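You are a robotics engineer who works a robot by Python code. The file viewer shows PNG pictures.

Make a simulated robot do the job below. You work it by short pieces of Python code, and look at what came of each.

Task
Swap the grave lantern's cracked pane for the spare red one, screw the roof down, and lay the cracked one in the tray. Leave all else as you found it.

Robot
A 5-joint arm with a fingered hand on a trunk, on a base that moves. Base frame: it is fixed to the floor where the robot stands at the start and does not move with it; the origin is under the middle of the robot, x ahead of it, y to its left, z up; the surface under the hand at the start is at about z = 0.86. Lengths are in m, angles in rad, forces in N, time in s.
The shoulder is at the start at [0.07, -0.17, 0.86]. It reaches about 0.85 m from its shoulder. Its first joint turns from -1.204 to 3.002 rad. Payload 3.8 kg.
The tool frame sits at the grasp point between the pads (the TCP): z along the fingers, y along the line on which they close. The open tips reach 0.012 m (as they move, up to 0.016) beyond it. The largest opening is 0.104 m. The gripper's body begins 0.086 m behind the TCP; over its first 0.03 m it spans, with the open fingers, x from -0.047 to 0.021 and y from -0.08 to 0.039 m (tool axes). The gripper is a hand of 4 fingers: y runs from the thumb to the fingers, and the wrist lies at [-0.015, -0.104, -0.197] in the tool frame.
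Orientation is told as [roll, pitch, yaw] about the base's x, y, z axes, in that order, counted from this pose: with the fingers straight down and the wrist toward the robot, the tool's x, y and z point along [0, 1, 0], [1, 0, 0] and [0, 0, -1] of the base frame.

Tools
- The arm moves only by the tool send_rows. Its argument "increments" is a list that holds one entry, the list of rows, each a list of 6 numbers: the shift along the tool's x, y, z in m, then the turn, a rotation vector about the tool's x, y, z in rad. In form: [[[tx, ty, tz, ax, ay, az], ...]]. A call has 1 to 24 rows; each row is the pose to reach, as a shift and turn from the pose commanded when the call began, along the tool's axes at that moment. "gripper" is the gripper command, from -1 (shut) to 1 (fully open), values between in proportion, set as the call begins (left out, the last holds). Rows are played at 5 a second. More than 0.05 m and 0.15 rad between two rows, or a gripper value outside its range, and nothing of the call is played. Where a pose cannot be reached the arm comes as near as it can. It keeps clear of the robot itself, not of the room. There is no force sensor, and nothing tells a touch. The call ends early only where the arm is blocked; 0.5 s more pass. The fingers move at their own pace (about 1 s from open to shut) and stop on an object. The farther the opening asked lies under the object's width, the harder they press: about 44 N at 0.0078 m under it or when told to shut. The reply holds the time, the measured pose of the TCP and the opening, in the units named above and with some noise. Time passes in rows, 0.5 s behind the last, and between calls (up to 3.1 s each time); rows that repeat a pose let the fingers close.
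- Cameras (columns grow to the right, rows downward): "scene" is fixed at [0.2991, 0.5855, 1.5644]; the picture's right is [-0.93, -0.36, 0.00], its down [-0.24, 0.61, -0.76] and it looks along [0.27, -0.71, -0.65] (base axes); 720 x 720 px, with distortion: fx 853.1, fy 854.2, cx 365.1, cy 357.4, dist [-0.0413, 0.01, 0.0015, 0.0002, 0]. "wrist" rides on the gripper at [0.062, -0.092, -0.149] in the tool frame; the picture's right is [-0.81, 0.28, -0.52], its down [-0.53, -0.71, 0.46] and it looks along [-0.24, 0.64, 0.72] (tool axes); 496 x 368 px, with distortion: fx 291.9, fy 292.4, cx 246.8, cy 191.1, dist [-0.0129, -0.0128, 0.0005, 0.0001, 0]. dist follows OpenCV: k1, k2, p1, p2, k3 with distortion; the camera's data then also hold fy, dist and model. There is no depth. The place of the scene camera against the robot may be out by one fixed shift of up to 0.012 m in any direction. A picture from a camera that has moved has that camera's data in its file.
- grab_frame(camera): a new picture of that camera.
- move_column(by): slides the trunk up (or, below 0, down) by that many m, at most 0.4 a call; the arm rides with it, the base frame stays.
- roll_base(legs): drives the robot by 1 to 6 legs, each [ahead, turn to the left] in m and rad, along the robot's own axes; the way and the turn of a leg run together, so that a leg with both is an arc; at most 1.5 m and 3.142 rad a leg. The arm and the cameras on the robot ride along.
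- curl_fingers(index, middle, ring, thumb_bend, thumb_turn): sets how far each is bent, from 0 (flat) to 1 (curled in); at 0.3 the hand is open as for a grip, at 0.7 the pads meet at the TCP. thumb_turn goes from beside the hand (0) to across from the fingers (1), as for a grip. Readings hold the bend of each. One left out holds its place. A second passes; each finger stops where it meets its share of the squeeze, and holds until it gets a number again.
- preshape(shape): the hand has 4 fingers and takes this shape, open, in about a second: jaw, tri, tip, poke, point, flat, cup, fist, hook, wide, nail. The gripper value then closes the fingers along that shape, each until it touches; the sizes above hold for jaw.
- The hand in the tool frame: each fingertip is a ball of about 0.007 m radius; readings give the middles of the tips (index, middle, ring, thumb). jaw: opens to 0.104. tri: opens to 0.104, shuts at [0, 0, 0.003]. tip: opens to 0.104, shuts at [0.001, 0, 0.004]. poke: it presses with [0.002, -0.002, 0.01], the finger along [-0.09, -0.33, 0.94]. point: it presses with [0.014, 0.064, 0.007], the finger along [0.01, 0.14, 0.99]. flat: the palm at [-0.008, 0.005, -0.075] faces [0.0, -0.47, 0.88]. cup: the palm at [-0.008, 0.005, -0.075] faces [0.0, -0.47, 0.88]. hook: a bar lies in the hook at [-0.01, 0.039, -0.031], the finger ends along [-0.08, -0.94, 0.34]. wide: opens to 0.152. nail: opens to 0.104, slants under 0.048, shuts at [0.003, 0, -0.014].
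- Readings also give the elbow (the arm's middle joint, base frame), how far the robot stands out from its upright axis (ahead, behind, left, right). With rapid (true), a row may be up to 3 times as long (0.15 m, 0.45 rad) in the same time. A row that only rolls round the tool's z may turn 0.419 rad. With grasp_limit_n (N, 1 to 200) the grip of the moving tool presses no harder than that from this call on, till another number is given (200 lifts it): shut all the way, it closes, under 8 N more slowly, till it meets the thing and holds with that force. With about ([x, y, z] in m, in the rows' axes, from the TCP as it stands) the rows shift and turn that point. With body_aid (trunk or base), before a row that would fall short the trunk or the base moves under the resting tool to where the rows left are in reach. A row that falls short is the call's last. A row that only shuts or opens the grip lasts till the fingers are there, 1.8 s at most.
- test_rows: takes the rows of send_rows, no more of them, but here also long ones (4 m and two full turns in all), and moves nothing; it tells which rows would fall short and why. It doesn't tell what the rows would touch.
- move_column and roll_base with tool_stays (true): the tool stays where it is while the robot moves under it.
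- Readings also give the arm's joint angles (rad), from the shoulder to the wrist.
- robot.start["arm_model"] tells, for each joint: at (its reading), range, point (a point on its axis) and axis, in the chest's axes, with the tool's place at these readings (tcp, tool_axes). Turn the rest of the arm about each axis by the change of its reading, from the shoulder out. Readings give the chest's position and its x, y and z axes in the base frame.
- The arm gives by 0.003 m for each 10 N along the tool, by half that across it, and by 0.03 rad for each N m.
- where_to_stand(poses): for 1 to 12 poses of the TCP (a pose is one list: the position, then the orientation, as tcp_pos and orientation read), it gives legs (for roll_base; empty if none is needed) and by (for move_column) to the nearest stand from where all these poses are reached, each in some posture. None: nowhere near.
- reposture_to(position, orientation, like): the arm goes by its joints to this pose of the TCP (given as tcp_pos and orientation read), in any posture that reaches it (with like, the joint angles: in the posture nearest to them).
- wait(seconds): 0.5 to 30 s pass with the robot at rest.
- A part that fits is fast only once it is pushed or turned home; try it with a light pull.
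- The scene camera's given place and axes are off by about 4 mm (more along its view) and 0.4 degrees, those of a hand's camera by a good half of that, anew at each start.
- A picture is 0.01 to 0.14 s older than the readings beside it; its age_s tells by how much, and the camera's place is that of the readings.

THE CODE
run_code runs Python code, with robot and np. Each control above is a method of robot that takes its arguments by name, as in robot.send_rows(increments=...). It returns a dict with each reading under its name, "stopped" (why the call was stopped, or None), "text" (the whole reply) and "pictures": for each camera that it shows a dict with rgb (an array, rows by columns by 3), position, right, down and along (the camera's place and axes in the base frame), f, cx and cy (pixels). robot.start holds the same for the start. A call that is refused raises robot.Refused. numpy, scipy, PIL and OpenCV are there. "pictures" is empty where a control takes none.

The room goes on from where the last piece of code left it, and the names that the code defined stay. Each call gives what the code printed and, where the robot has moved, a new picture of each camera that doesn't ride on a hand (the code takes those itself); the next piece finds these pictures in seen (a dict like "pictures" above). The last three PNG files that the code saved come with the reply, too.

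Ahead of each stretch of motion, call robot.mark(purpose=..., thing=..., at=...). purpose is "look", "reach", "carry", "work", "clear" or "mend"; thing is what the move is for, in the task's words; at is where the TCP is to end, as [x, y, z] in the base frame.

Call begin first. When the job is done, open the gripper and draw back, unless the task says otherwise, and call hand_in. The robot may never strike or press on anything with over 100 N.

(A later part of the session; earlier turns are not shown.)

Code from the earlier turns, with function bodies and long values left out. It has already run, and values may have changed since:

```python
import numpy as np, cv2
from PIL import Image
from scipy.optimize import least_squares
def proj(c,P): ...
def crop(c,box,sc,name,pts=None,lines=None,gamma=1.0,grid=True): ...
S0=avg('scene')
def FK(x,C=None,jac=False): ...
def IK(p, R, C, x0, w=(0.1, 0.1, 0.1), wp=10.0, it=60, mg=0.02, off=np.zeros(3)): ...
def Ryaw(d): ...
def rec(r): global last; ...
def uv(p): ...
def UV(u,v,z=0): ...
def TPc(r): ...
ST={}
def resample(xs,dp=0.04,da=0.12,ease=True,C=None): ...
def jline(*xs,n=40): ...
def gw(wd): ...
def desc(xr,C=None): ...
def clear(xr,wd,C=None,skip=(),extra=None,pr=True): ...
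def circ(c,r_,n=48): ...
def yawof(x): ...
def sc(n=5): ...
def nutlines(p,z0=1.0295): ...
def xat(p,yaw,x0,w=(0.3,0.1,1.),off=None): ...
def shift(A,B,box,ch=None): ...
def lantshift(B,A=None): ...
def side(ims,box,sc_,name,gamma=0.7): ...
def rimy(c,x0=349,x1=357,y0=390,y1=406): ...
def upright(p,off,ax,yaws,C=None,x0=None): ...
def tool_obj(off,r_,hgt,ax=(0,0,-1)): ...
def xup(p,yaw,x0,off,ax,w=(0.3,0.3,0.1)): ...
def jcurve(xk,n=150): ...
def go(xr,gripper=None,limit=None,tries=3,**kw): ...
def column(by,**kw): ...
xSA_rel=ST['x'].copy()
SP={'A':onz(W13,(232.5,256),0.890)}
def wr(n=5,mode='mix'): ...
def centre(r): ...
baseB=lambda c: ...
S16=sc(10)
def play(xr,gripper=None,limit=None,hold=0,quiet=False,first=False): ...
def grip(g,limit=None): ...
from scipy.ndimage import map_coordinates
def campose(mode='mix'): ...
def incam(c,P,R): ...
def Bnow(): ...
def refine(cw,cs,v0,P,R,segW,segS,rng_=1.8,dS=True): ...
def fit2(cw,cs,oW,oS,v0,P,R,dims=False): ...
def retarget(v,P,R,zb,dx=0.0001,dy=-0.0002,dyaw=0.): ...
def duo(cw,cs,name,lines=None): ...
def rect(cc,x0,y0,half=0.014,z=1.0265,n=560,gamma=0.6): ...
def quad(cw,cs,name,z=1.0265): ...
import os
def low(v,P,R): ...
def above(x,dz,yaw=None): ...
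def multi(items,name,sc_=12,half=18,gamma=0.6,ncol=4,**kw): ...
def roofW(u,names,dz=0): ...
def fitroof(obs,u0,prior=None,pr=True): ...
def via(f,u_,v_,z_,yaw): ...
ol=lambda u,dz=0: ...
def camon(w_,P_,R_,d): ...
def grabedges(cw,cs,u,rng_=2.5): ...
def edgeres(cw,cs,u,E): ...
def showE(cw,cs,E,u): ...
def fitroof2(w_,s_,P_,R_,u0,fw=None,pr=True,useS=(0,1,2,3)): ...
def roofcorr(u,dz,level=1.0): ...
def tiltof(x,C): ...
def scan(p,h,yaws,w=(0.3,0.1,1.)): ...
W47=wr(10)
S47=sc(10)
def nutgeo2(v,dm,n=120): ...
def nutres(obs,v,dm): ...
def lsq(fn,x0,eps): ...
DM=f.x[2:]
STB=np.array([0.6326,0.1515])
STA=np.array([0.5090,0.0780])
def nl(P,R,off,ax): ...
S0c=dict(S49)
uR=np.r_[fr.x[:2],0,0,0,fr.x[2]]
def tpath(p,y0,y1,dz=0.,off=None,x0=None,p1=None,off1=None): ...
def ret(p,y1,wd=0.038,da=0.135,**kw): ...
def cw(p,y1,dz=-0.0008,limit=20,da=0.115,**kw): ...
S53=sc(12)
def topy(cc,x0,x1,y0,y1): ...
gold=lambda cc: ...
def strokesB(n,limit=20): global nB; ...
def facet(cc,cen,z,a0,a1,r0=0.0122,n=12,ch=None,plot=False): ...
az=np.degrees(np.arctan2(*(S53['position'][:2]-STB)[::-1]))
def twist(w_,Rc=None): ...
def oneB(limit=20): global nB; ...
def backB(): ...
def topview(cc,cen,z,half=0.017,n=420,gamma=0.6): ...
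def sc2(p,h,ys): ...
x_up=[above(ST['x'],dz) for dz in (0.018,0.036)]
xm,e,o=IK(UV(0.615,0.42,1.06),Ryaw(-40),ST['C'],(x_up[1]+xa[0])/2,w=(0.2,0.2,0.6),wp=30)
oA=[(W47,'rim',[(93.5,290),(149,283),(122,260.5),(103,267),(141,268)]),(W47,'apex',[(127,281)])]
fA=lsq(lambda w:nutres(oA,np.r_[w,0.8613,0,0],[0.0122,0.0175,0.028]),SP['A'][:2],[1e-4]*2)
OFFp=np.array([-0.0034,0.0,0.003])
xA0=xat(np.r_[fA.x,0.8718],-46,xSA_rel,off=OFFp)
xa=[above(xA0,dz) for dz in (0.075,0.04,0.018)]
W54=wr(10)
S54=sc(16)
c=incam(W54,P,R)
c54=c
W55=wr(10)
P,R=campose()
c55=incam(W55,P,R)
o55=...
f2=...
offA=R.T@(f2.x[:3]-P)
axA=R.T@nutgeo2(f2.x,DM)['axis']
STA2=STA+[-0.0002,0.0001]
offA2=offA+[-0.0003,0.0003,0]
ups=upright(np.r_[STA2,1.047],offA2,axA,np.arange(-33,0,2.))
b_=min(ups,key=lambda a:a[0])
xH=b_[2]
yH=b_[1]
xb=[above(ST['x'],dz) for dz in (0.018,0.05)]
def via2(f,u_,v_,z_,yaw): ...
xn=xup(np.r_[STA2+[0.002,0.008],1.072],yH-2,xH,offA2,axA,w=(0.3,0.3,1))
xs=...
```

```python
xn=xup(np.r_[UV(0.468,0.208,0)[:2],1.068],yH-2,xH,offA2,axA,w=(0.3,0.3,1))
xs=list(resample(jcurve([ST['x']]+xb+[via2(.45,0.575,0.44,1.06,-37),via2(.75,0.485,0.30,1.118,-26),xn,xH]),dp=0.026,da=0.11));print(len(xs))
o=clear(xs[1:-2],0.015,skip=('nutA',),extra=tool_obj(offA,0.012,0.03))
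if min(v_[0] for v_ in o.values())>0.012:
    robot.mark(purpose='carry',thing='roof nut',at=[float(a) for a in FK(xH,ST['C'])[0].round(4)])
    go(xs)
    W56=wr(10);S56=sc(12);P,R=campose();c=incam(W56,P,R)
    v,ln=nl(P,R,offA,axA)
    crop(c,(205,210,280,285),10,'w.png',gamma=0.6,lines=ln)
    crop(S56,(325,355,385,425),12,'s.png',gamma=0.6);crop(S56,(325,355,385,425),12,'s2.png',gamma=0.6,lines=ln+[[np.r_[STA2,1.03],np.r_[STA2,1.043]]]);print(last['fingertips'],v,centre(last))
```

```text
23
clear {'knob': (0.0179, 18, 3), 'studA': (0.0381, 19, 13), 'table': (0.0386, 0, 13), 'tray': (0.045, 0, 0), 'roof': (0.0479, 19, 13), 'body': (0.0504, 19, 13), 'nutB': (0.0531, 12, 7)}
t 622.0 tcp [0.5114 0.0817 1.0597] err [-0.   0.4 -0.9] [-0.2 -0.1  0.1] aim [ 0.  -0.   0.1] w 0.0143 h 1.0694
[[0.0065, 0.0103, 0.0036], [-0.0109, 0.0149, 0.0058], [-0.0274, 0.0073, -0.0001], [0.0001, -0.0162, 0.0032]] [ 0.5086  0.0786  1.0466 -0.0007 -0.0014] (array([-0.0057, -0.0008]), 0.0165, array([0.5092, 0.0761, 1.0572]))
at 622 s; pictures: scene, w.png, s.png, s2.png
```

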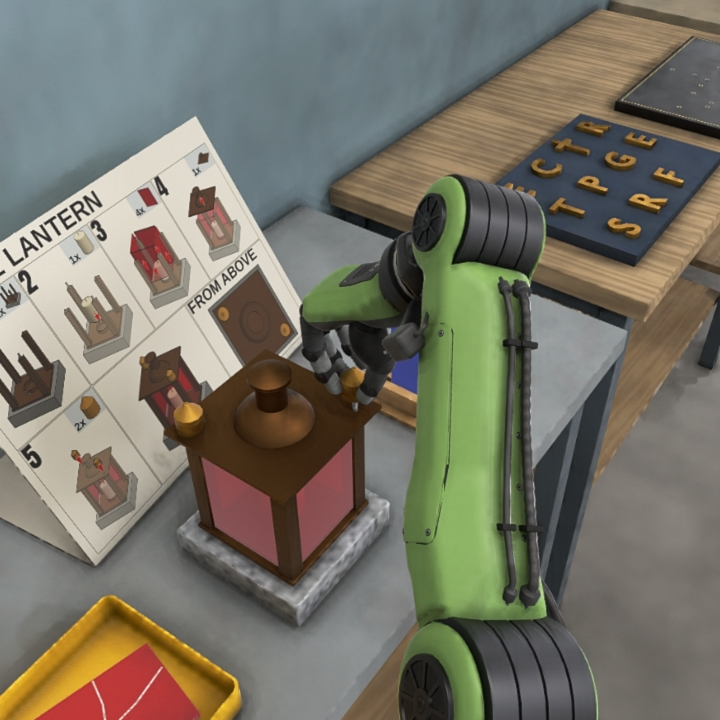

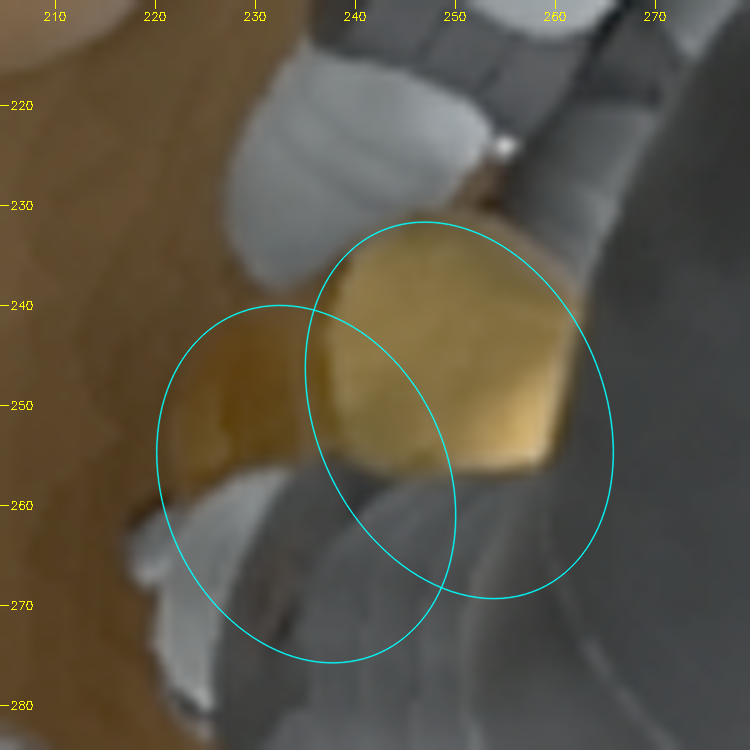

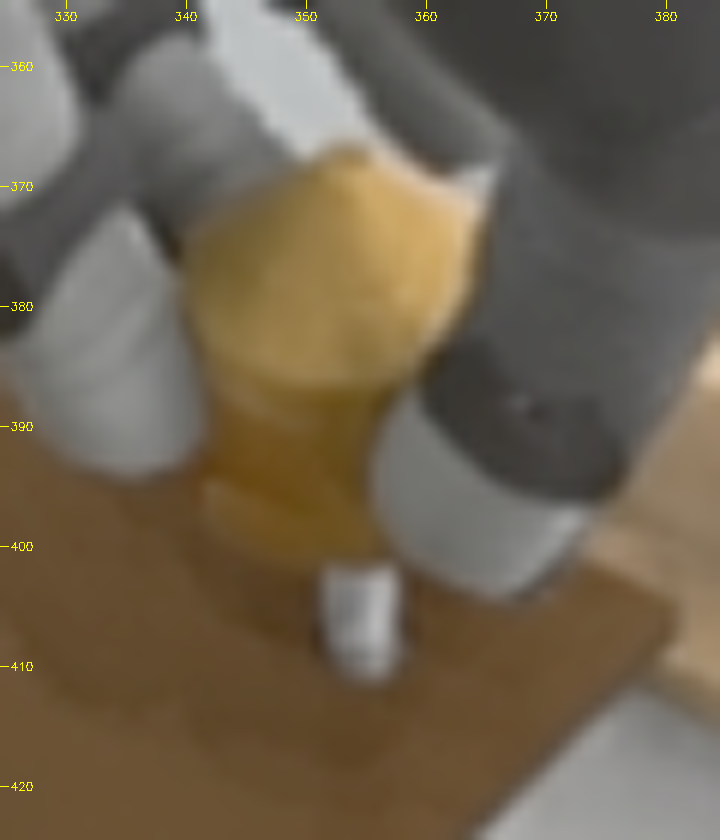

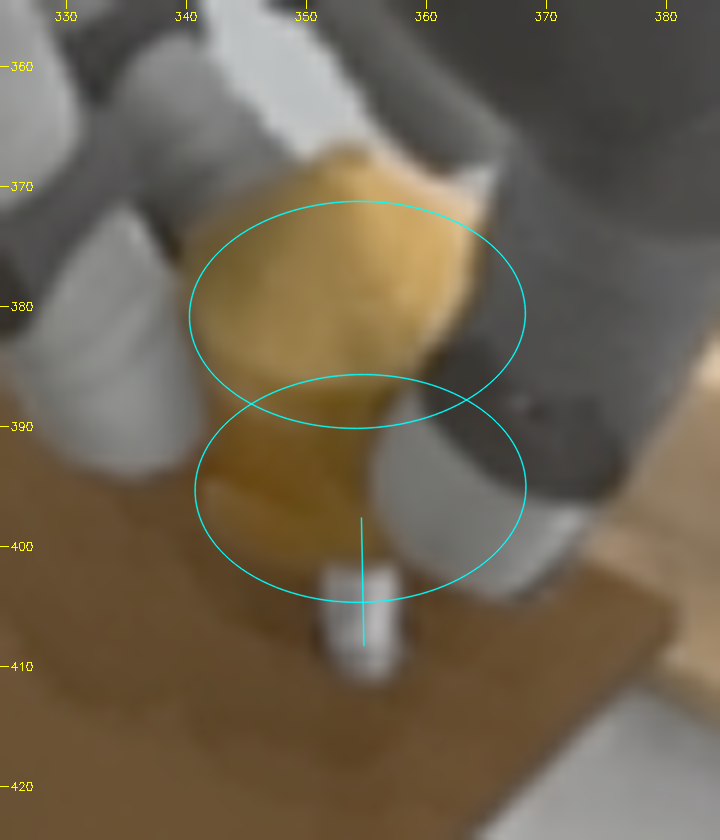

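```python
o56w=[(c,'base',[(221.6,252),(222.6,259),(224,244.8)]),(c,'rim',[(237.2,245),(239,255),(244,231),(250,230),(256,232.3)])]
o56s=[(S56,'base',[(341.3,396),(345,400),(351,401.7),(356,401.7)]),(S56,'rim',[(339.7,377),(343,384),(351,386.7),(357,386),(363,370.7)]),(S56,'apex',[(353.3,368)])]
DM2=[0.0124,0.0176,0.0282]
for zz_ in (1.047,1.0486,1.050,None):
    for nm,ob in (('scene',o56s),('wrist',o56w),('both',o56s+o56w)):
        if zz_ is None and nm!='both': continue
        f2=lsq(lambda w:np.r_[nutres(ob,w,DM2),w[3:]/0.05*0.3,0 if zz_ is None else (w[2]-zz_)/0.0001],v,[1e-4]*3+[3e-3]*2);print(zz_,nm,((f2.x[:2]-STA2)*1000).round(1),f2.x[2].round(4),np.degrees(f2.x[3:]).round(1),f2.fun.std().round(2))
crop(c,(170,220,290,330),8,'w.png',gamma=0.5,lines=[ol(uR),circ([*STA2,1.031],0.0025),circ([*STA2,1.043],0.0025)])
```

```text
1.047 scene [ 0.7 -1.9] 1.047 [1.3 2.2] 0.25
1.047 wrist [ 0.4 -0.7] 1.047 [-0.3  0.5] 0.19
1.047 both [ 0.1 -0.9] 1.047 [1.1 2.3] 0.72
1.0486 scene [-0.  -0.3] 1.0486 [1.2 2.2] 0.27
1.0486 wrist [-0.5  0.2] 1.0486 [-0.6  0.7] 0.23
1.0486 both [-0.7  0.2] 1.0486 [0.7 2.4] 0.56
1.05 scene [-0.6  1. ] 1.05 [1.2 2.2] 0.3
1.05 wrist [-1.4  1. ] 1.05 [-0.7  0.8] 0.28
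1.05 both [-1.4  1.2] 1.05 [0.3 2.7] 0.51
None both [-1.4  1.1] 1.05 [0.3 2.7] 0.51
at 622 s; pictures: w.png
```

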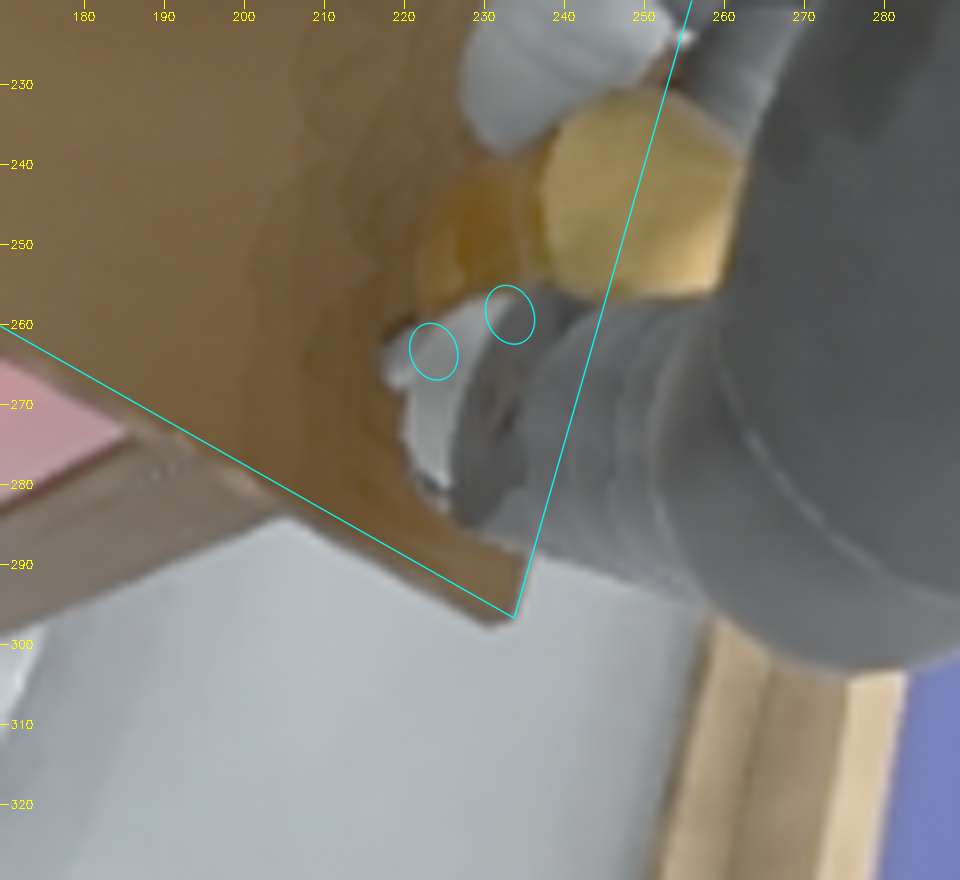

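```python
robot.mark(purpose='work',thing='roof nut',at=[0.511,0.081,1.046])
column(-0.008)
W57=wr(10);S57=sc(12)
sh=shift(S56,S57,(341,364,358,390));print(last['fingertips'],sh,rimy(S56,349,357,380,394),rimy(S57,349,357,386,400))
ims=[S56,S57];ws_=[W56,W57]
if sh is not None and sh[0][1]>5.5:
    column(-0.007);W58=wr(10);S58=sc(12);ims.append(S58);ws_.append(W58);print(last['fingertips'],shift(S57,S58,(341,370,358,396)),rimy(S58),rimy(S0))
side(ws_,(210,215,275,280),7,'w.png',gamma=0.6);side(ims+[S0],(330,360,380,425),7,'s.png',gamma=0.6)
```

```text
t 622.6 column -0.008 tcp [0.5105 0.0814 1.0514] aim moved [ 0.0002  0.0003 -0.0082] h 1.0594 C 1.0625 None [-0.514, 0.426]
[[0.0065, 0.0103, 0.0036], [-0.0109, 0.0149, 0.0058], [-0.0274, 0.0073, -0.0001], [0.001, -0.0162, 0.0029]] (array([0.04, 8.07]), 0.971) 386.71 394.91
t 623.4 column -0.007 tcp [0.5125 0.0823 1.0468] aim moved [ 0.0001 -0.0001 -0.0074] h 1.055 C 1.0555 None [-0.507, 0.433]
[[0.0065, 0.0103, 0.0036], [-0.0101, 0.0144, 0.0039], [-0.0274, 0.0073, -0.0001], [0.0012, -0.0177, 0.0029]] (array([0.18, 4.68]), 0.963) 399.32 402.02
at 623 s; pictures: scene, w.png, s.png
```

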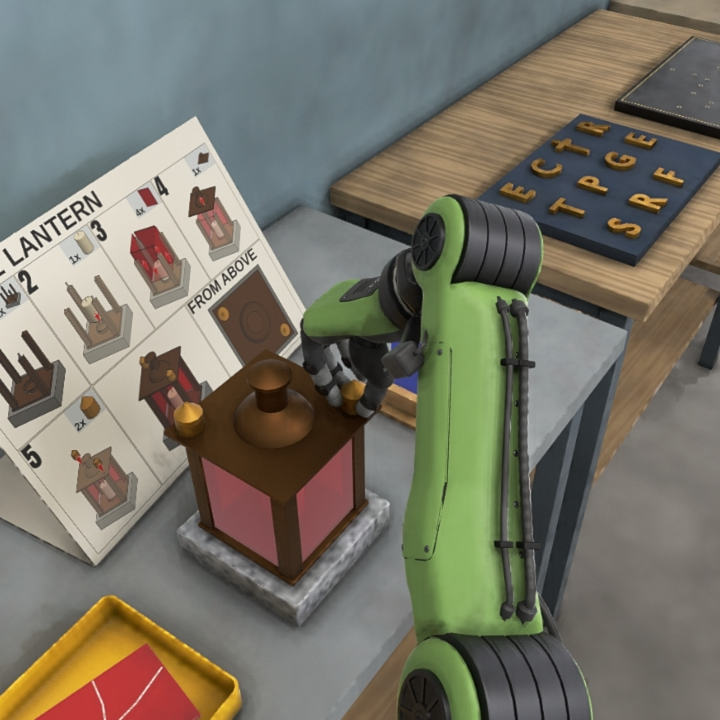

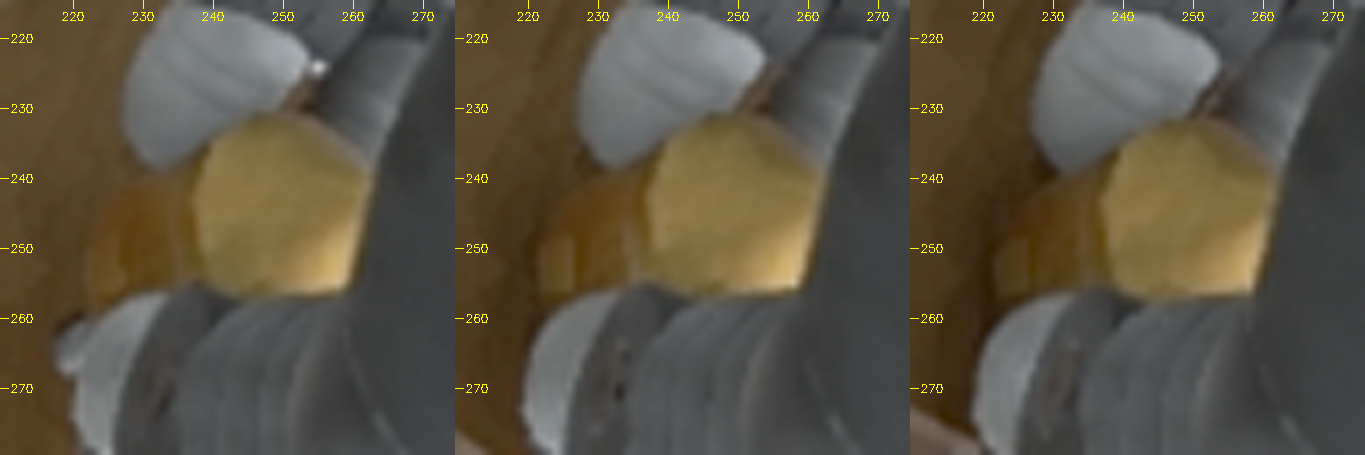

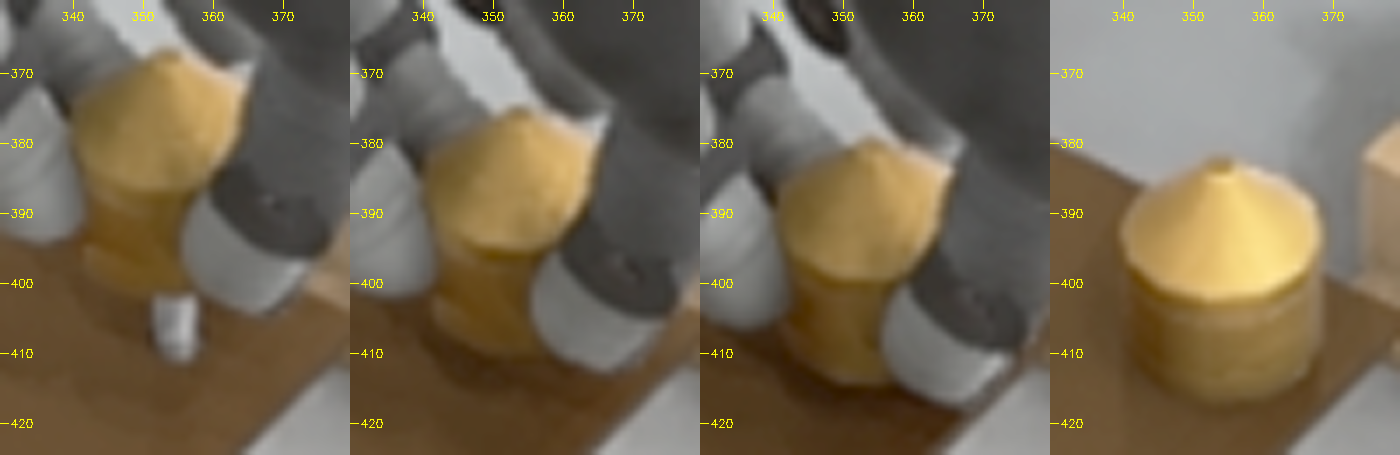

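```python
zc=ST['P'][2]-0.004;pN=np.r_[STA2,zc];off1=ST['R'].T@(pN-ST['P']);print(off1,pN,yawof(ST['x']))
xs=tpath(pN,yawof(ST['x']),-105,dz=0.0,off=off1)
xr=resample(np.r_[[ST['x']],xs[1:]],dp=0.02,da=0.11);desc(xr[::3]);o=clear(xr,0.014,skip=('nutA','studA'))
NAs=np.r_[0.5092,0.0777,1.0425]
xt=tpath(NAs-[0,0,0.002],-2,-122,x0=ST['x']);desc(xt[::10]);o2=clear(xt[::2],0.038,skip=('nutA','studA'));o3=clear(xt[::2],0.014,skip=('nutA','studA'))
for seg in (xt[::-1],):
    rr=resample(seg,dp=0.02,da=0.135);print(len(rr),np.abs(np.diff(rr,axis=0)).max(0))
```

```text
[-0.0038 -0.0021  0.0043] [0.5088 0.0781 1.041 ] -14.92569926775793
[ 1.94  1.55  0.72 -1.74 -0.75] tcp [0.512 0.081 1.045] uv [0.477 0.204] rpy [ -4.  -1. -18.] elb [0.23 0.4  1.09] wr [0.37 0.21 1.24]
[ 1.86  1.56  0.72 -1.72 -0.41] tcp [0.513 0.08  1.045] uv [0.478 0.203] rpy [  3.   1. -34.] elb [0.23 0.4  1.08] wr [0.37 0.21 1.24]
[ 1.64  1.58  0.72 -1.72 -0.07] tcp [0.513 0.078 1.045] uv [0.478 0.202] rpy [  2.   4. -52.] elb [0.23 0.4  1.09] wr [0.39 0.24 1.25]
[ 1.32  1.59  0.72 -1.74  0.24] tcp [0.514 0.078 1.045] uv [0.479 0.201] rpy [ -7.   3. -68.] elb [0.23 0.4  1.09] wr [0.43 0.28 1.25]
[ 1.19  1.61  0.72 -1.78  0.58] tcp [0.513 0.076 1.045] uv [0.479 0.199] rpy [ -3.   1. -85.] elb [0.23 0.4  1.09] wr [0.44 0.29 1.24]
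[ 1.11  1.61  0.72 -1.83  0.92] tcp [0.512 0.075 1.046] uv [0.478 0.198] rpy [   3.   -0. -102.] elb [0.23 0.4  1.09] wr [0.45 0.3  1.24]
clear {'roof': (0.0028, 8, 3), 'body': (0.0053, 8, 3), 'knob': (0.0126, 0, 4)}
[ 2.02  1.54  0.72 -1.77 -1.07] tcp [0.508 0.081 1.043] uv [0.473 0.202] rpy [-11.  -1.  -2.] elb [0.23 0.4  1.09] wr [0.36 0.2  1.24]
[ 1.93  1.55  0.72 -1.74 -0.67] tcp [0.509 0.08  1.043] uv [0.474 0.202] rpy [ -2.  -0. -22.] elb [0.23 0.4  1.09] wr [0.37 0.21 1.24]
[ 1.82  1.57  0.72 -1.73 -0.28] tcp [0.51  0.08  1.044] uv [0.475 0.202] rpy [  6.   3. -41.] elb [0.22 0.4  1.08] wr [0.37 0.22 1.24]
[ 1.42  1.59  0.72 -1.75  0.11] tcp [0.511 0.08  1.043] uv [0.476 0.202] rpy [ -6.   5. -61.] elb [0.23 0.4  1.09] wr [0.42 0.27 1.25]
[ 1.2   1.6   0.72 -1.78  0.49] tcp [0.512 0.079 1.043] uv [0.477 0.202] rpy [ -6.   1. -81.] elb [0.23 0.41 1.09] wr [0.44 0.3  1.24]
[ 1.11  1.61  0.72 -1.84  0.88] tcp [0.512 0.078 1.044] uv [0.477 0.201] rpy [   2.   -0. -100.] elb [0.23 0.41 1.09] wr [0.45 0.3  1.24]
[ 1.02  1.61  0.72 -1.91  1.27] tcp [0.511 0.078 1.044] uv [0.477 0.2  ] rpy [  10.   -0. -120.] elb [0.23 0.41 1.09] wr [0.46 0.32 1.23]
clear {'roof': (0.0001, 15, 3), 'knob': (0.0029, 0, 4), 'body': (0.0033, 14, 3)}
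clear {'roof': (0.001, 16, 3), 'body': (0.0035, 16, 3), 'knob': (0.0062, 0, 4)}
18 [0.1476 0.0074 0.0014 0.0244 0.1482]
at 623 s; pictures: none, as the robot has not moved
```

```python
NAs=np.r_[0.5092,0.0777,1.0435]
xs=tpath(pN,yawof(ST['x']),-105,dz=0.0006,off=off1);xr=resample(np.r_[[ST['x']],xs[1:]],dp=0.02,da=0.11)
robot.mark(purpose='work',thing='roof nut',at=[float(a) for a in FK(xr[-1],ST['C'])[0].round(4)])
r=play(xr);WA_=[wr(6)];print(r['fingertips'])
ret(NAs,-7);SA_=[sc(12)];nA=1;print(rimy(SA_[0]))
def strokesA(n,limit=20,y1=-122,last_back=True):
    global nA
    for i in range(n):
        p=NAs-[0,0,min(0.00015*nA,0.0013)];p2=NAs-[0,0,min(0.00015*(nA+1),0.0013)]
        r=cw(p,y1,dz=-0.0006,limit=limit,quiet=True);e=(TPc(r)[0]-ST['P'])*1000;w_=wr(8);tw=twist(w_);WA_.append(w_);nA+=1;th=r['fingertips'][3]
        print(nA,'t',r['time_s'],'w',r['gripper_width'],'err',e.round(1),'twist',tw[2],'thumb',th,end=' ')
        if tw[2]<-0.5 or th[1]>-0.011 or np.linalg.norm(e)>4.5: print('resists');return
        if i==n-1 and not last_back: print();return
        ret(p2,-7,quiet=True);s_=sc(12);SA_.append(s_);ls=shift(SA_[0],s_,(265,560,330,630))[0]
        print('rim',rimy(s_),'ecc',shift(SA_[0],s_,(342,378,366,416))[0],'lantern',ls)
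        if np.abs(ls).max()>0.5: return
if abs(rimy(SA_[0])-399.5)<1.0: strokesA(3)
side(SA_+[S0],(333,372,377,422),6,'s.png',gamma=0.6)
```

```text
t 627.2 tcp [0.5116 0.0746 1.0467] err [ 0.  -0.6  0.5] [-0.3  0.4 -0.1] aim [-0.  0. -0.] w 0.0142 h 1.0556
[[0.0065, 0.0103, 0.0036], [-0.01, 0.0127, 0.0035], [-0.0274, 0.0073, -0.0001], [0.0031, -0.017, 0.003]]
t 631.7 tcp [0.5095 0.0825 1.0457] err [ 1.1  1.8 -0.4] [-0.4  0.   0.1] aim [-0.1  0.   0. ] w 0.037 h 1.0524
399.36
2 t 636.8 w 0.0149 err [ 1.5 -0.4 -0.2] twist -0.39 thumb [0.0001, -0.0144, 0.0024] rim 399.56 ecc [ 0.28 -0.  ] lantern [-0.01  0.04]
3 t 648.0 w 0.0135 err [ 1.2 -0.5 -0.1] twist 0.02 thumb [-0.0001, -0.0146, 0.0029] rim 399.94 ecc [0.17 0.19] lantern [ 0.03 -0.03]
4 t 658.5 w 0.017 err [ 0.3  0.5 -0.1] twist -0.05 thumb [0.0005, -0.0159, 0.0032] rim 399.9 ecc [-0.07  0.27] lantern [ 0.05 -0.04]
at 664 s; pictures: scene, s.png
```

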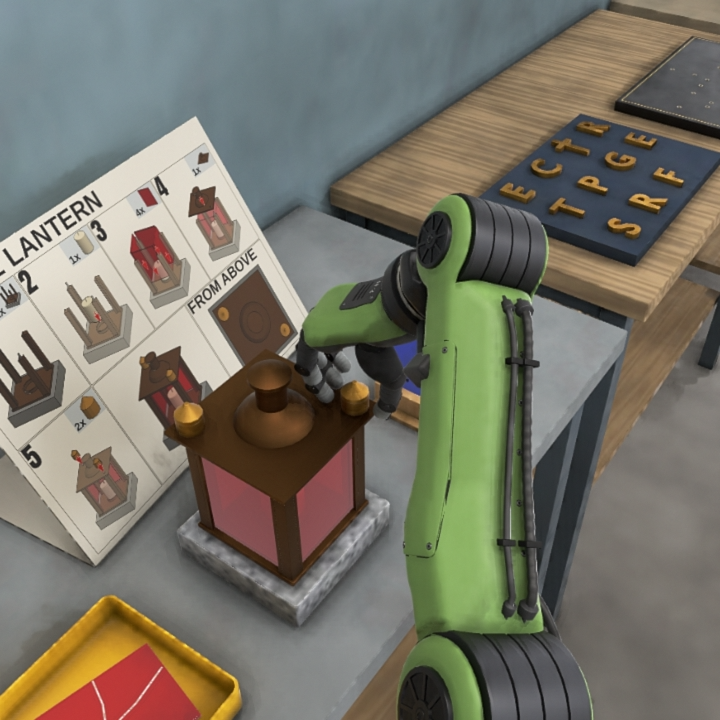

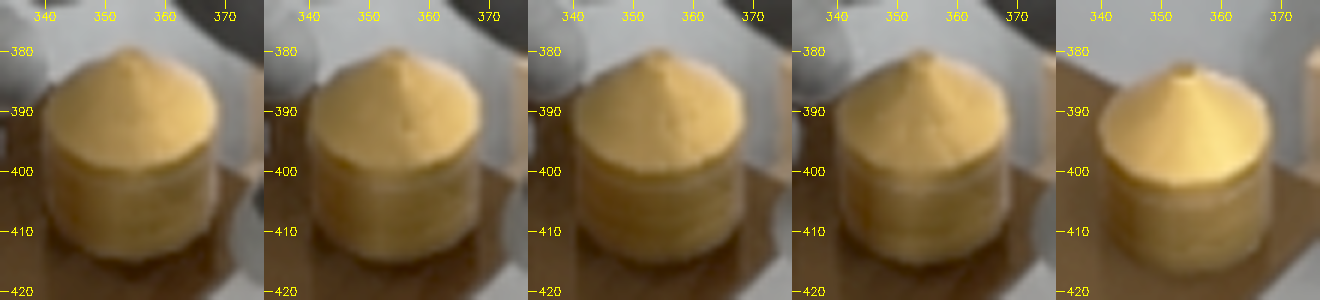

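```python
strokesA(9)
side(SA_[-4:]+[S0],(333,372,377,422),6,'s.png',gamma=0.6)
```

```text
5 t 669.3 w 0.0161 err [0.3 0.8 0.6] twist -0.04 thumb [-0.0006, -0.0153, 0.002] rim 400.22 ecc [-0.18  0.57] lantern [ 0.04 -0.04]
6 t 679.8 w 0.0153 err [ 0.5 -1.4 -1.2] twist 0.07 thumb [0.0014, -0.0145, 0.0021] rim 400.35 ecc [0.3  0.78] lantern [ 0.06 -0.06]
7 t 690.4 w 0.0149 err [-0.1  0.  -0.3] twist -0.23 thumb [0.0012, -0.0151, 0.0015] rim 400.79 ecc [0.03 0.96] lantern [ 0.01 -0.02]
8 t 700.6 w 0.0165 err [ 1.2 -1.1 -0.9] twist -0.3 thumb [-0.0007, -0.0146, 0.0025] rim 400.92 ecc [-0.33  1.2 ] lantern [ 0.05 -0.07]
9 t 711.4 w 0.0161 err [ 0.6  1.6 -0.3] twist -0.47 thumb [0.0, -0.0129, 0.0027] rim 401.08 ecc [-0.1   1.56] lantern [ 0.07 -0.06]
10 t 722.2 w 0.0137 err [ 1.3 -0.6 -0.8] twist 0.0 thumb [0.0011, -0.015, 0.0031] rim 401.24 ecc [-0.01  1.69] lantern [ 0.08 -0.07]
11 t 732.9 w 0.0161 err [ 1.3  0.  -0.4] twist -0.18 thumb [-0.0006, -0.0139, 0.0029] rim 401.49 ecc [-0.02  1.76] lantern [ 0.11 -0.12]
12 t 744.0 w 0.016 err [ 2.9 -0.3 -0.4] twist -0.04 thumb [-0.0006, -0.0136, 0.0014] rim 401.67 ecc [-0.01  1.99] lantern [ 0.14 -0.1 ]
13 t 754.7 w 0.0164 err [ 0.6  0.7 -1.9] twist -0.25 thumb [0.0, -0.0151, 0.0025] rim 401.78 ecc [0.21 2.01] lantern [ 0.13 -0.1 ]
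at 760 s; pictures: scene, s.png
```

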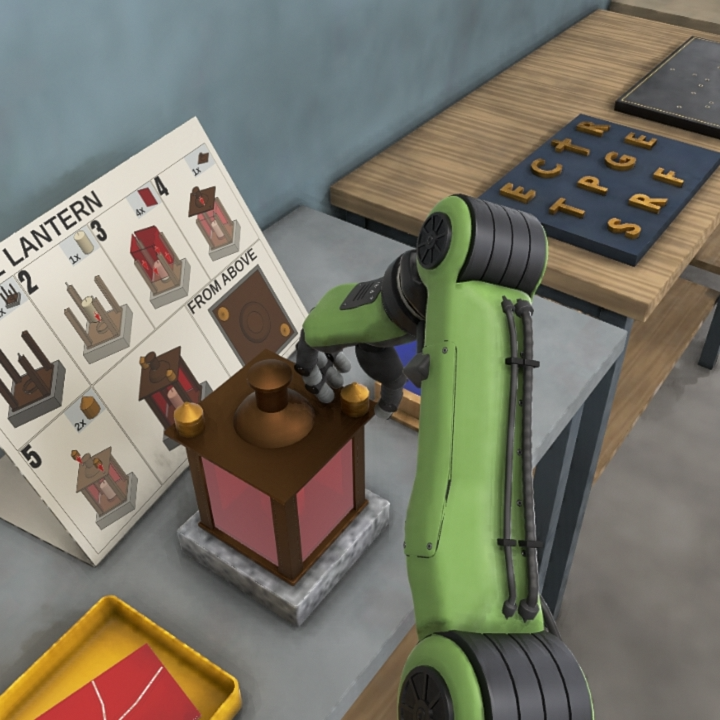

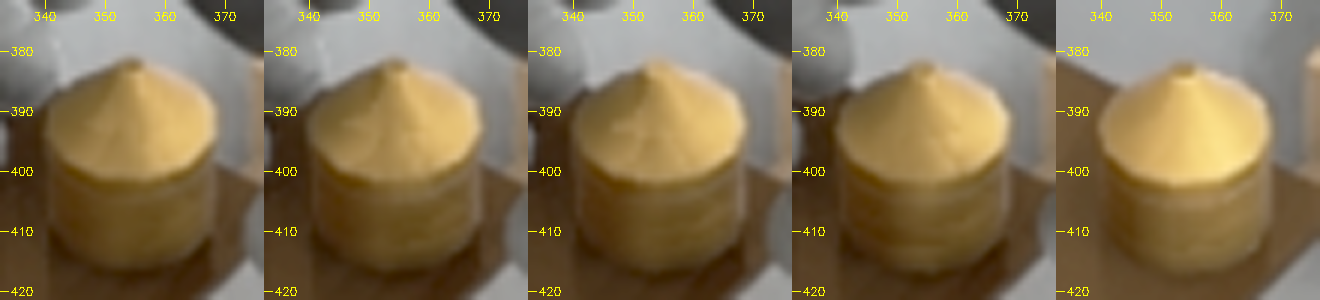

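```python
strokesA(1)
print();azA=np.degrees(np.arctan2(*(S53['position'][:2]-STA2)[::-1]))
for s_ in SA_[-5:]+[S0c]: print(rimy(s_),facet(s_,STA2,1.0489,azA-70,azA+70),facet(s_,STA2,1.0314,azA-60,azA+60))
side(WA_[-3:],(210,215,275,280),7,'w.png',gamma=0.6)
```

```text
14 t 765.8 w 0.0165 err [ 3.9  1.2 -1.2] twist -0.95 thumb [-0.0055, -0.0152, 0.0019] resists

401.08 (np.float64(27.0), np.float64(0.03)) (np.float64(23.5), np.float64(0.23))
401.24 (np.float64(3.0), np.float64(0.11)) (np.float64(26.1), np.float64(0.27))
401.49 (np.float64(11.3), np.float64(0.12)) (np.float64(21.0), np.float64(0.13))
401.67 (np.float64(18.0), np.float64(0.08)) (np.float64(22.2), np.float64(0.38))
401.78 (np.float64(28.8), np.float64(0.12)) (np.float64(26.2), np.float64(0.35))
402.02 (np.float64(14.1), np.float64(0.13)) (np.float64(16.2), np.float64(0.18))
at 766 s; pictures: scene, w.png
```

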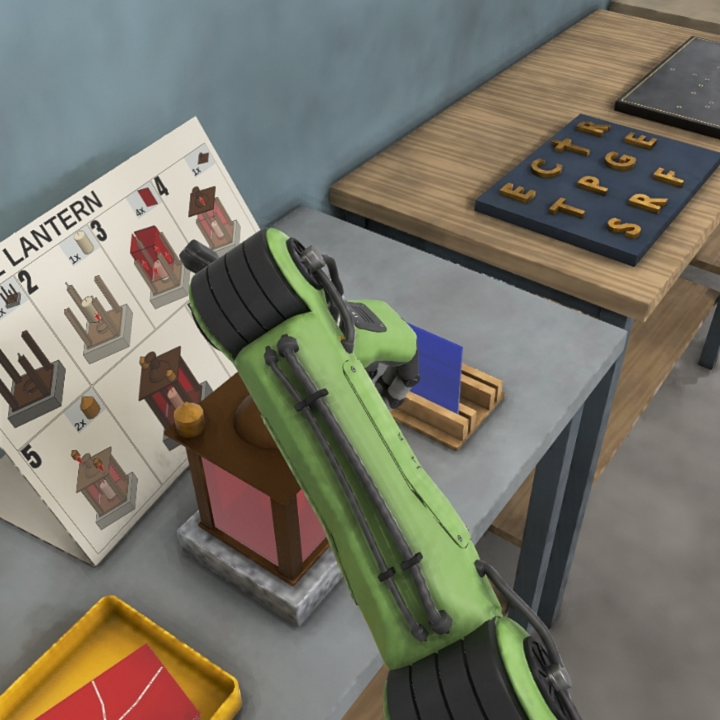

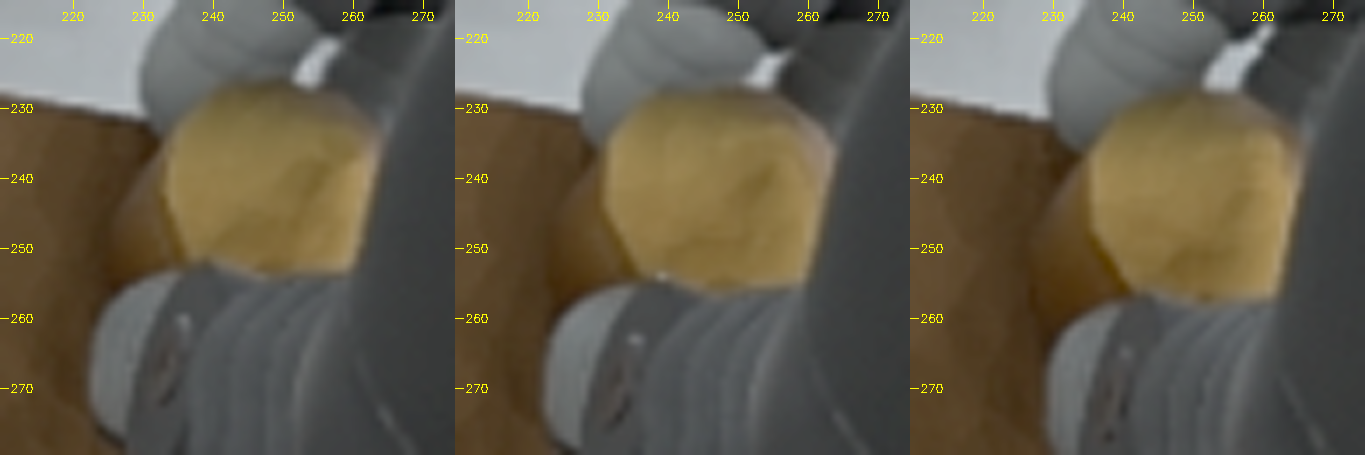

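```python
p=NAs-[0,0,0.0015]
ret(p,-86);WO4=wr(10)
r=cw(p,-114,dz=-0.0003,limit=20,da=0.08);w_=wr(10);print('twist',twist(w_),r['fingertips'],r['gripper_width'])
s_=sc(10);print(shift(SA_[0],s_,(265,560,310,630)),shift(SA_[0],s_,(178,505,225,560)))
side([WO4,w_],(205,210,280,285),9,'w.png',gamma=0.6)
```

```text
t 768.8 tcp [0.5109 0.0789 1.0448] err [-0.8 -0.  -0.1] [-0.  -0.1 -0.1] aim [ 0.  0. -0.] w 0.0374 h 1.0565
t 771.7 tcp [0.5134 0.078  1.0445] err [ 1.9  0.1 -0.5] [ 0.2 -0.1 -0.4] aim [-0.   0.1 -0.1] w 0.0152 h 1.0552
twist [ 0.22 -0.11 -0.35] [[0.0076, 0.0143, 0.0038], [-0.0125, 0.0168, 0.0046], [-0.0277, 0.0109, 0.0004], [-0.0029, -0.0132, 0.002]] 0.0152
(array([ 0.07, -0.08]), 0.996) (array([ 0.01, -0.09]), 0.995)
at 772 s; pictures: scene, w.png
```

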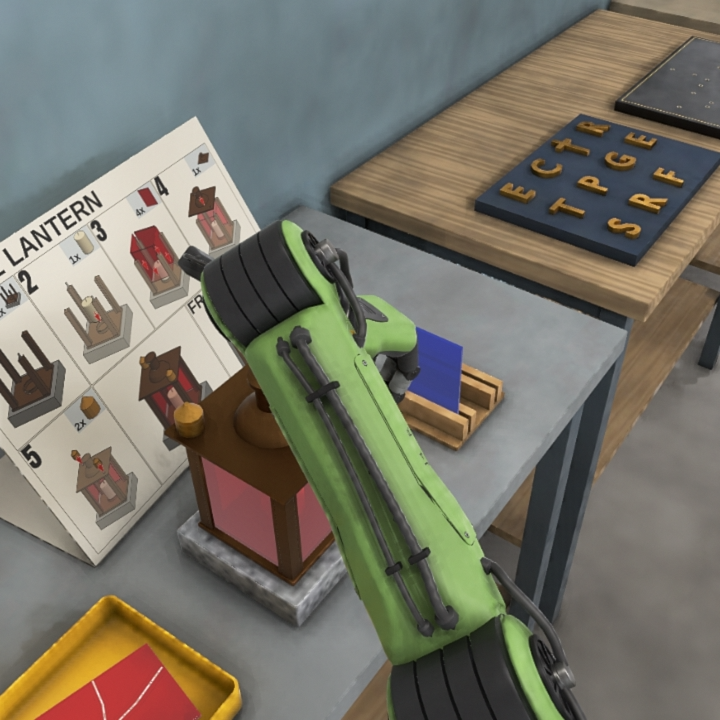

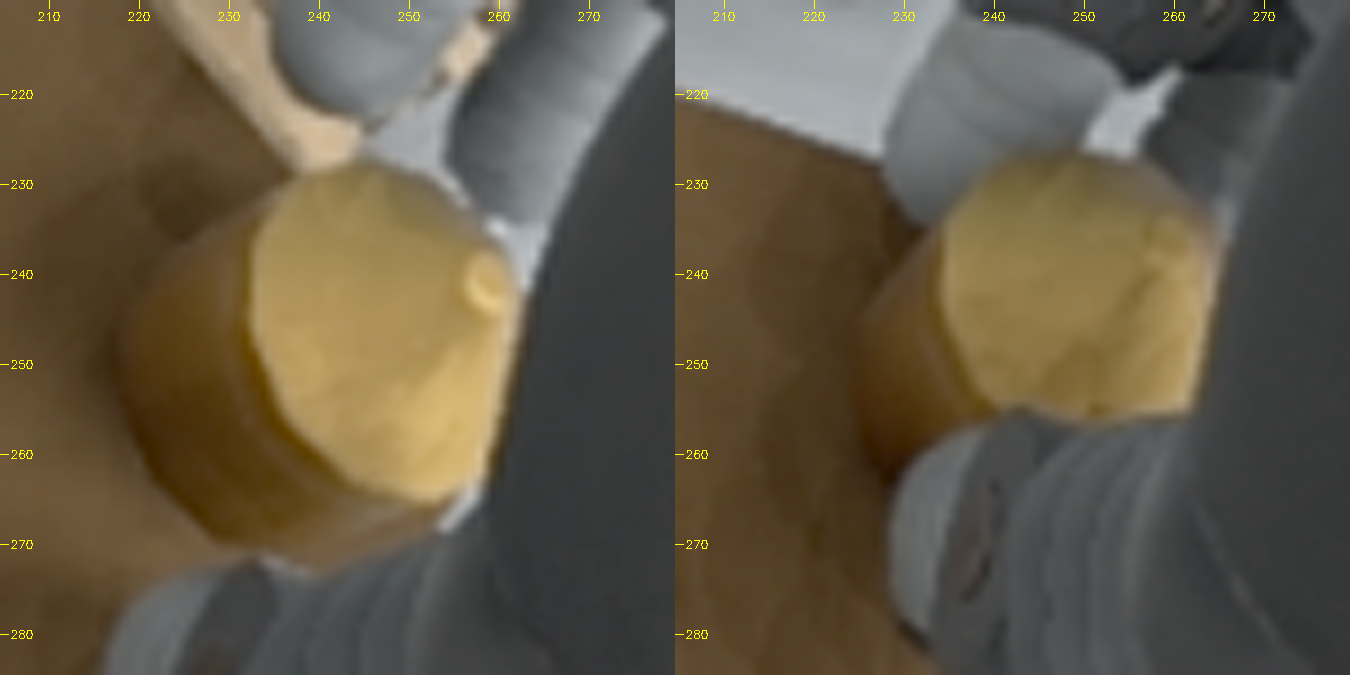

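```python
Image.fromarray(np.hstack([topview(x_,STA2,1.0488,gamma=0.8) for x_ in (WA_[-1],WO4,w_)])).save('a.png')
def rimphase(cc,cen,z,a0,a1):
    # edge points on the rim, then a 12-gon with free centre, radius and phase
    im=cc['rgb'].astype(float);an=np.radians(np.arange(a0,a1,1.5));rr=0.0122+np.arange(-0.0035,0.00351,0.0001);pts=[]
    for a in an:
        q=proj(cc,np.c_[cen[0]+rr*np.cos(a),cen[1]+rr*np.sin(a),np.full(len(rr),z)])
        pr=np.stack([map_coordinates(im[...,k],[q[:,1],q[:,0]],order=3,prefilter=False) for k in range(3)],1)
        g=np.linalg.norm(pr[6:]-pr[:-6],axis=1);k=g.argmax();w=np.maximum(g-0.6*g[k],0)*(np.abs(np.arange(len(g))-k)<9);r_=(rr[3:-3]*w).sum()/w.sum();pts.append([r_*np.cos(a),r_*np.sin(a)])
    pts=np.array(pts);res=[]
    for ph in np.arange(0,30,1.):
        def rs(v):
            d=pts-v[:2];t=(np.degrees(np.arctan2(d[:,1],d[:,0]))-ph)%30-15
            return (np.linalg.norm(d,axis=1)*np.cos(np.radians(t))-v[2])*1000
        f=least_squares(rs,[0,0,0.012],x_scale=0.001,loss='soft_l1',f_scale=0.1);res.append((round(f.cost/len(pts),5),ph))
    return min(res),max(res)
for x_,rg in ((WA_[-1],(-95,15)),(WO4,(-130,70)),(w_,(-95,15))):
    a_=np.degrees(np.arctan2(*(x_['position'][:2]-STA2)[::-1]));print(round(a_),rimphase(x_,STA2,1.0488,a_+rg[0],a_+rg[1]))
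```

```text
38 ((np.float64(0.00767), np.float64(5.0)), (np.float64(0.01582), np.float64(20.0)))
55 ((np.float64(0.01629), np.float64(8.0)), (np.float64(0.02731), np.float64(23.0)))
41 ((np.float64(0.0167), np.float64(7.0)), (np.float64(0.02394), np.float64(21.0)))
at 772 s; pictures: a.png
```

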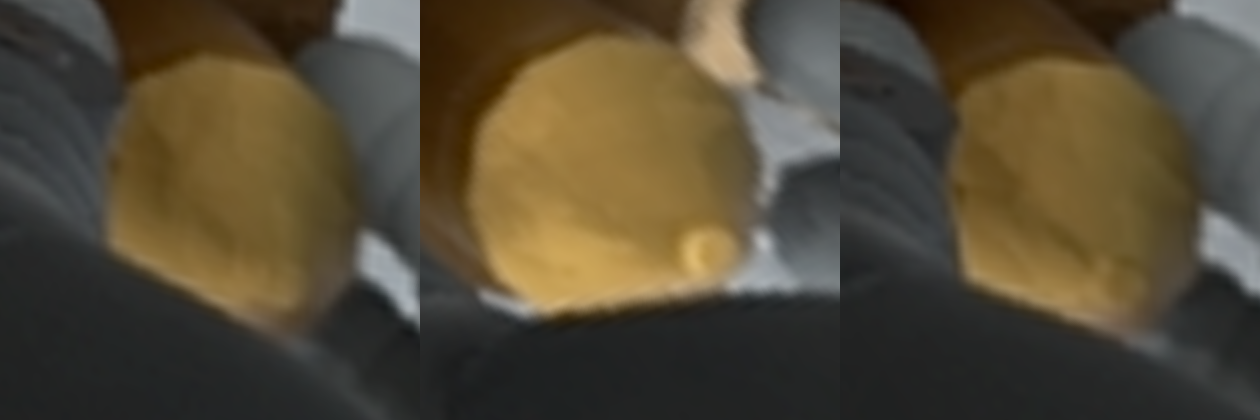

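```python
Cup=(ST['C'][0]+[0,0,0.09],ST['C'][1]);C_keep=ST['C'];ST['C']=Cup
try:
    xE,e,o=IK(UV(0.33,0.16,1.21),Ryaw(-75),Cup,ST['x'],w=(0.1,0.1,0.1),wp=30);print(xE,e)
    xs=resample(jline(ST['x'],xE),dp=0.026,da=0.11);desc(xs[::2]);print(len(xs));clear(xs,0.104)
    P_,R_,J_,pts_=FK(xE,Cup,True);print(proj(S54,np.array([P_,pts_[3],pts_[2],pts_[1]])).round())
finally: ST['C']=C_keep
clear([ST['x']],0.046,skip=('nutA','studA'))
```

```text
[ 0.3887  1.7791  0.4818 -1.9871  0.0201] 0.00039665710477606155
[ 1.03  1.62  0.72 -1.89  1.11] tcp [0.506 0.077 1.134] uv [0.472 0.198] rpy [   5.   -2. -113.] elb [0.23 0.41 1.18] wr [0.46 0.31 1.33]
[ 0.93  1.64  0.68 -1.9   0.95] tcp [0.481 0.072 1.132] uv [0.449 0.188] rpy [  -5.   -5. -108.] elb [0.23 0.4  1.18] wr [0.46 0.31 1.32]
[ 0.83  1.67  0.65 -1.92  0.78] tcp [0.456 0.069 1.135] uv [0.425 0.178] rpy [ -16.   -7. -103.] elb [0.23 0.4  1.19] wr [0.46 0.31 1.31]
[ 0.73  1.69  0.61 -1.93  0.61] tcp [0.43  0.066 1.144] uv [0.401 0.17 ] rpy [-28.  -7. -98.] elb [0.22 0.4  1.2 ] wr [0.47 0.3  1.31]
[ 0.63  1.72  0.57 -1.95  0.43] tcp [0.406 0.066 1.158] uv [0.378 0.163] rpy [-39.  -6. -94.] elb [0.22 0.4  1.2 ] wr [0.47 0.3  1.31]
[ 0.53  1.74  0.53 -1.97  0.25] tcp [0.383 0.068 1.178] uv [0.355 0.159] rpy [-50.  -3. -91.] elb [0.22 0.4  1.21] wr [0.47 0.3  1.31]
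[ 0.42  1.77  0.49 -1.98  0.07] tcp [0.364 0.072 1.203] uv [0.335 0.159] rpy [-62.   1. -90.] elb [0.22 0.41 1.22] wr [0.47 0.3  1.31]
14
clear {'knob': (0.0421, 0, 0)}
[[ 551.  274.]
 [ 254.  165.]
 [ 520.  588.]
 [1043. 2023.]]
clear {'roof': (0.005, 0, 0), 'body': (0.0075, 0, 0), 'knob': (0.0083, 0, 0)}
at 772 s; pictures: none, as the robot has not moved
```

```python
ST['C']=Cup
try:
    for xE in ([1.35,1.85,0.80,-1.85,0.55],[1.45,1.86,0.85,-1.88,0.35]):
        xE=np.array(xE);xs=resample(jline(ST['x'],xE),dp=0.026,da=0.11);desc(xs[::3]);desc([xE]);print(len(xs));clear(xs,0.104)
        P_,R_,J_,pts_=FK(xE,Cup,True);print(proj(S54,np.array([P_,pts_[3],pts_[2]])).round())
finally: ST['C']=C_keep
```

```text
[ 1.07  1.63  0.73 -1.88  1.1 ] tcp [0.503 0.073 1.142] uv [0.47  0.194] rpy [   7.   -0. -113.] elb [0.23 0.4  1.18] wr [0.45 0.3  1.34]
[ 1.2   1.73  0.76 -1.87  0.84] tcp [0.448 0.045 1.173] uv [0.424 0.153] rpy [   7.    1. -105.] elb [0.2  0.38 1.19] wr [0.39 0.25 1.37]
[ 1.33  1.83  0.79 -1.85  0.59] tcp [0.385 0.018 1.187] uv [0.369 0.112] rpy [  6.   2. -98.] elb [0.17 0.35 1.2 ] wr [0.32 0.2  1.39]
[ 1.35  1.85  0.8  -1.85  0.55] tcp [0.375 0.014 1.188] uv [0.36  0.106] rpy [  6.   2. -97.] elb [0.16 0.35 1.2 ] wr [0.31 0.2  1.39]
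8
clear {'knob': (0.0509, 0, 0)}
[[544. 251.]
 [594.  47.]
 [681. 592.]]
[ 1.08  1.63  0.74 -1.88  1.09] tcp [0.503 0.074 1.143] uv [0.469 0.194] rpy [   7.    0. -112.] elb [0.23 0.4  1.18] wr [0.44 0.3  1.34]
[ 1.26  1.74  0.79 -1.88  0.73] tcp [0.441 0.047 1.176] uv [0.416 0.154] rpy [   6.    3. -100.] elb [0.2  0.37 1.19] wr [0.37 0.25 1.38]
[ 1.42  1.84  0.84 -1.88  0.4 ] tcp [0.371 0.023 1.185] uv [0.354 0.112] rpy [  5.   4. -89.] elb [0.16 0.35 1.19] wr [0.3  0.19 1.39]
[ 1.45  1.86  0.85 -1.88  0.35] tcp [0.359 0.019 1.184] uv [0.343 0.106] rpy [  4.   4. -88.] elb [0.16 0.34 1.19] wr [0.29 0.19 1.39]
8
clear {'knob': (0.0528, 0, 0)}
[[563. 263.]
 [646.  51.]
 [692. 600.]]
at 772 s; pictures: none, as the robot has not moved
```

```python
robot.mark(purpose='clear',thing='roof nut',at=[0.359,0.019,1.184])
grip(gw(0.044))
column(0.09)
xs=resample(jline(ST['x'],xE),dp=0.024,da=0.11)
go(xs,gripper=1)
SF=sc(20);WF=wr(6)
Image.fromarray(np.hstack([S0['rgb'],SF['rgb']])).save('a.png')
side([S0,SF],(150,335,400,640),3,'s.png',gamma=0.7)
o=[]
for box in [(165,394,211,444),(331,374,377,424)]:
    for cc in (S0,SF):
        crop(cc,box,8,'t.png',gamma=0.6);o.append(np.array(Image.open('t.png')))
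os.remove('t.png');Image.fromarray(np.hstack(o)).save('n.png')
print('nutB',shift(S0,SF,(174,396,204,438)),'nutA',shift(S0,SF,(338,378,371,419)),rimy(S0),rimy(SF))
print('post B',shift(S0,SF,(180,450,215,530)),'post A',shift(S0,SF,(352,440,385,520)),'plinth',shift(S0,SF,(265,560,330,630)),'card',shift(S0,SF,(20,250,240,400)),'blue',shift(S0,SF,(385,380,470,450)))
print(last['text'])
```

```text
t 773.5 tcp [0.5124 0.0784 1.0446] err [ 1.   0.4 -0.3] [ 0.4  0.1 -0.1] aim [0. 0. 0.] w 0.0448 h 1.055
t 775.1 column 0.09 tcp [0.5112 0.0784 1.1341] aim moved [-0.0002  0.0001  0.0897] h 1.1439 C 1.1455000000000002 None [-0.597, 0.343]
t 777.4 tcp [0.3594 0.0219 1.1854] err [0.8 3.1 1.3] [ 0.4 -0.  -0.2] aim [-0.   0.2 -0. ] w 0.1029 h 1.1465
nutB (array([ 0.56, -0.07]), 0.988) nutA (array([ 0.86, -0.1 ]), 0.974) 402.02 401.75
post B (array([0.4 , 0.14]), 0.992) post A (array([ 0.53, -0.06]), 0.993) plinth (array([ 1.16, -0.12]), 0.983) card (array([0.08, 0.07]), 0.983) blue (array([0.09, 0.08]), 0.989)
time_s: 777.4
tcp_pos: [0.3594, 0.0219, 1.1854]
orientation: [0.077, 0.071, -1.527]
gripper_width: 0.1029
shape: jaw
bend: [0.32, 0.3, 0.3, 0.33, 0.97]
fingertips: [[0.006, 0.0561, 0.004], [-0.0115, 0.0595, 0.0042], [-0.0284, 0.0603, 0.0006], [0.0002, -0.0588, 0.0016]]
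joint angles: [1.456, 1.859, 0.0, 0.859, 0.0, -1.894, 0.347]
elbow: [0.2377, 0.2946, 1.1838]
joints allow a turn about the tool's z of: [0.175, 0.0]
trunk travel left (down, up): [-0.597, 0.343]
robot x, y, heading: [-0.0301, 0.7071, 0.619]
stands out: [0.272, 0.272, 0.309, 0.85]
chest position: [-0.0309, 0.711, 1.1465]
chest axes: [[0.8145, 0.5802, 0.0001], [-0.5802, 0.8145, 0.0004], [0.0001, -0.0004, 1.0]]
at 777 s; pictures: scene, a.png, s.png, n.png
```

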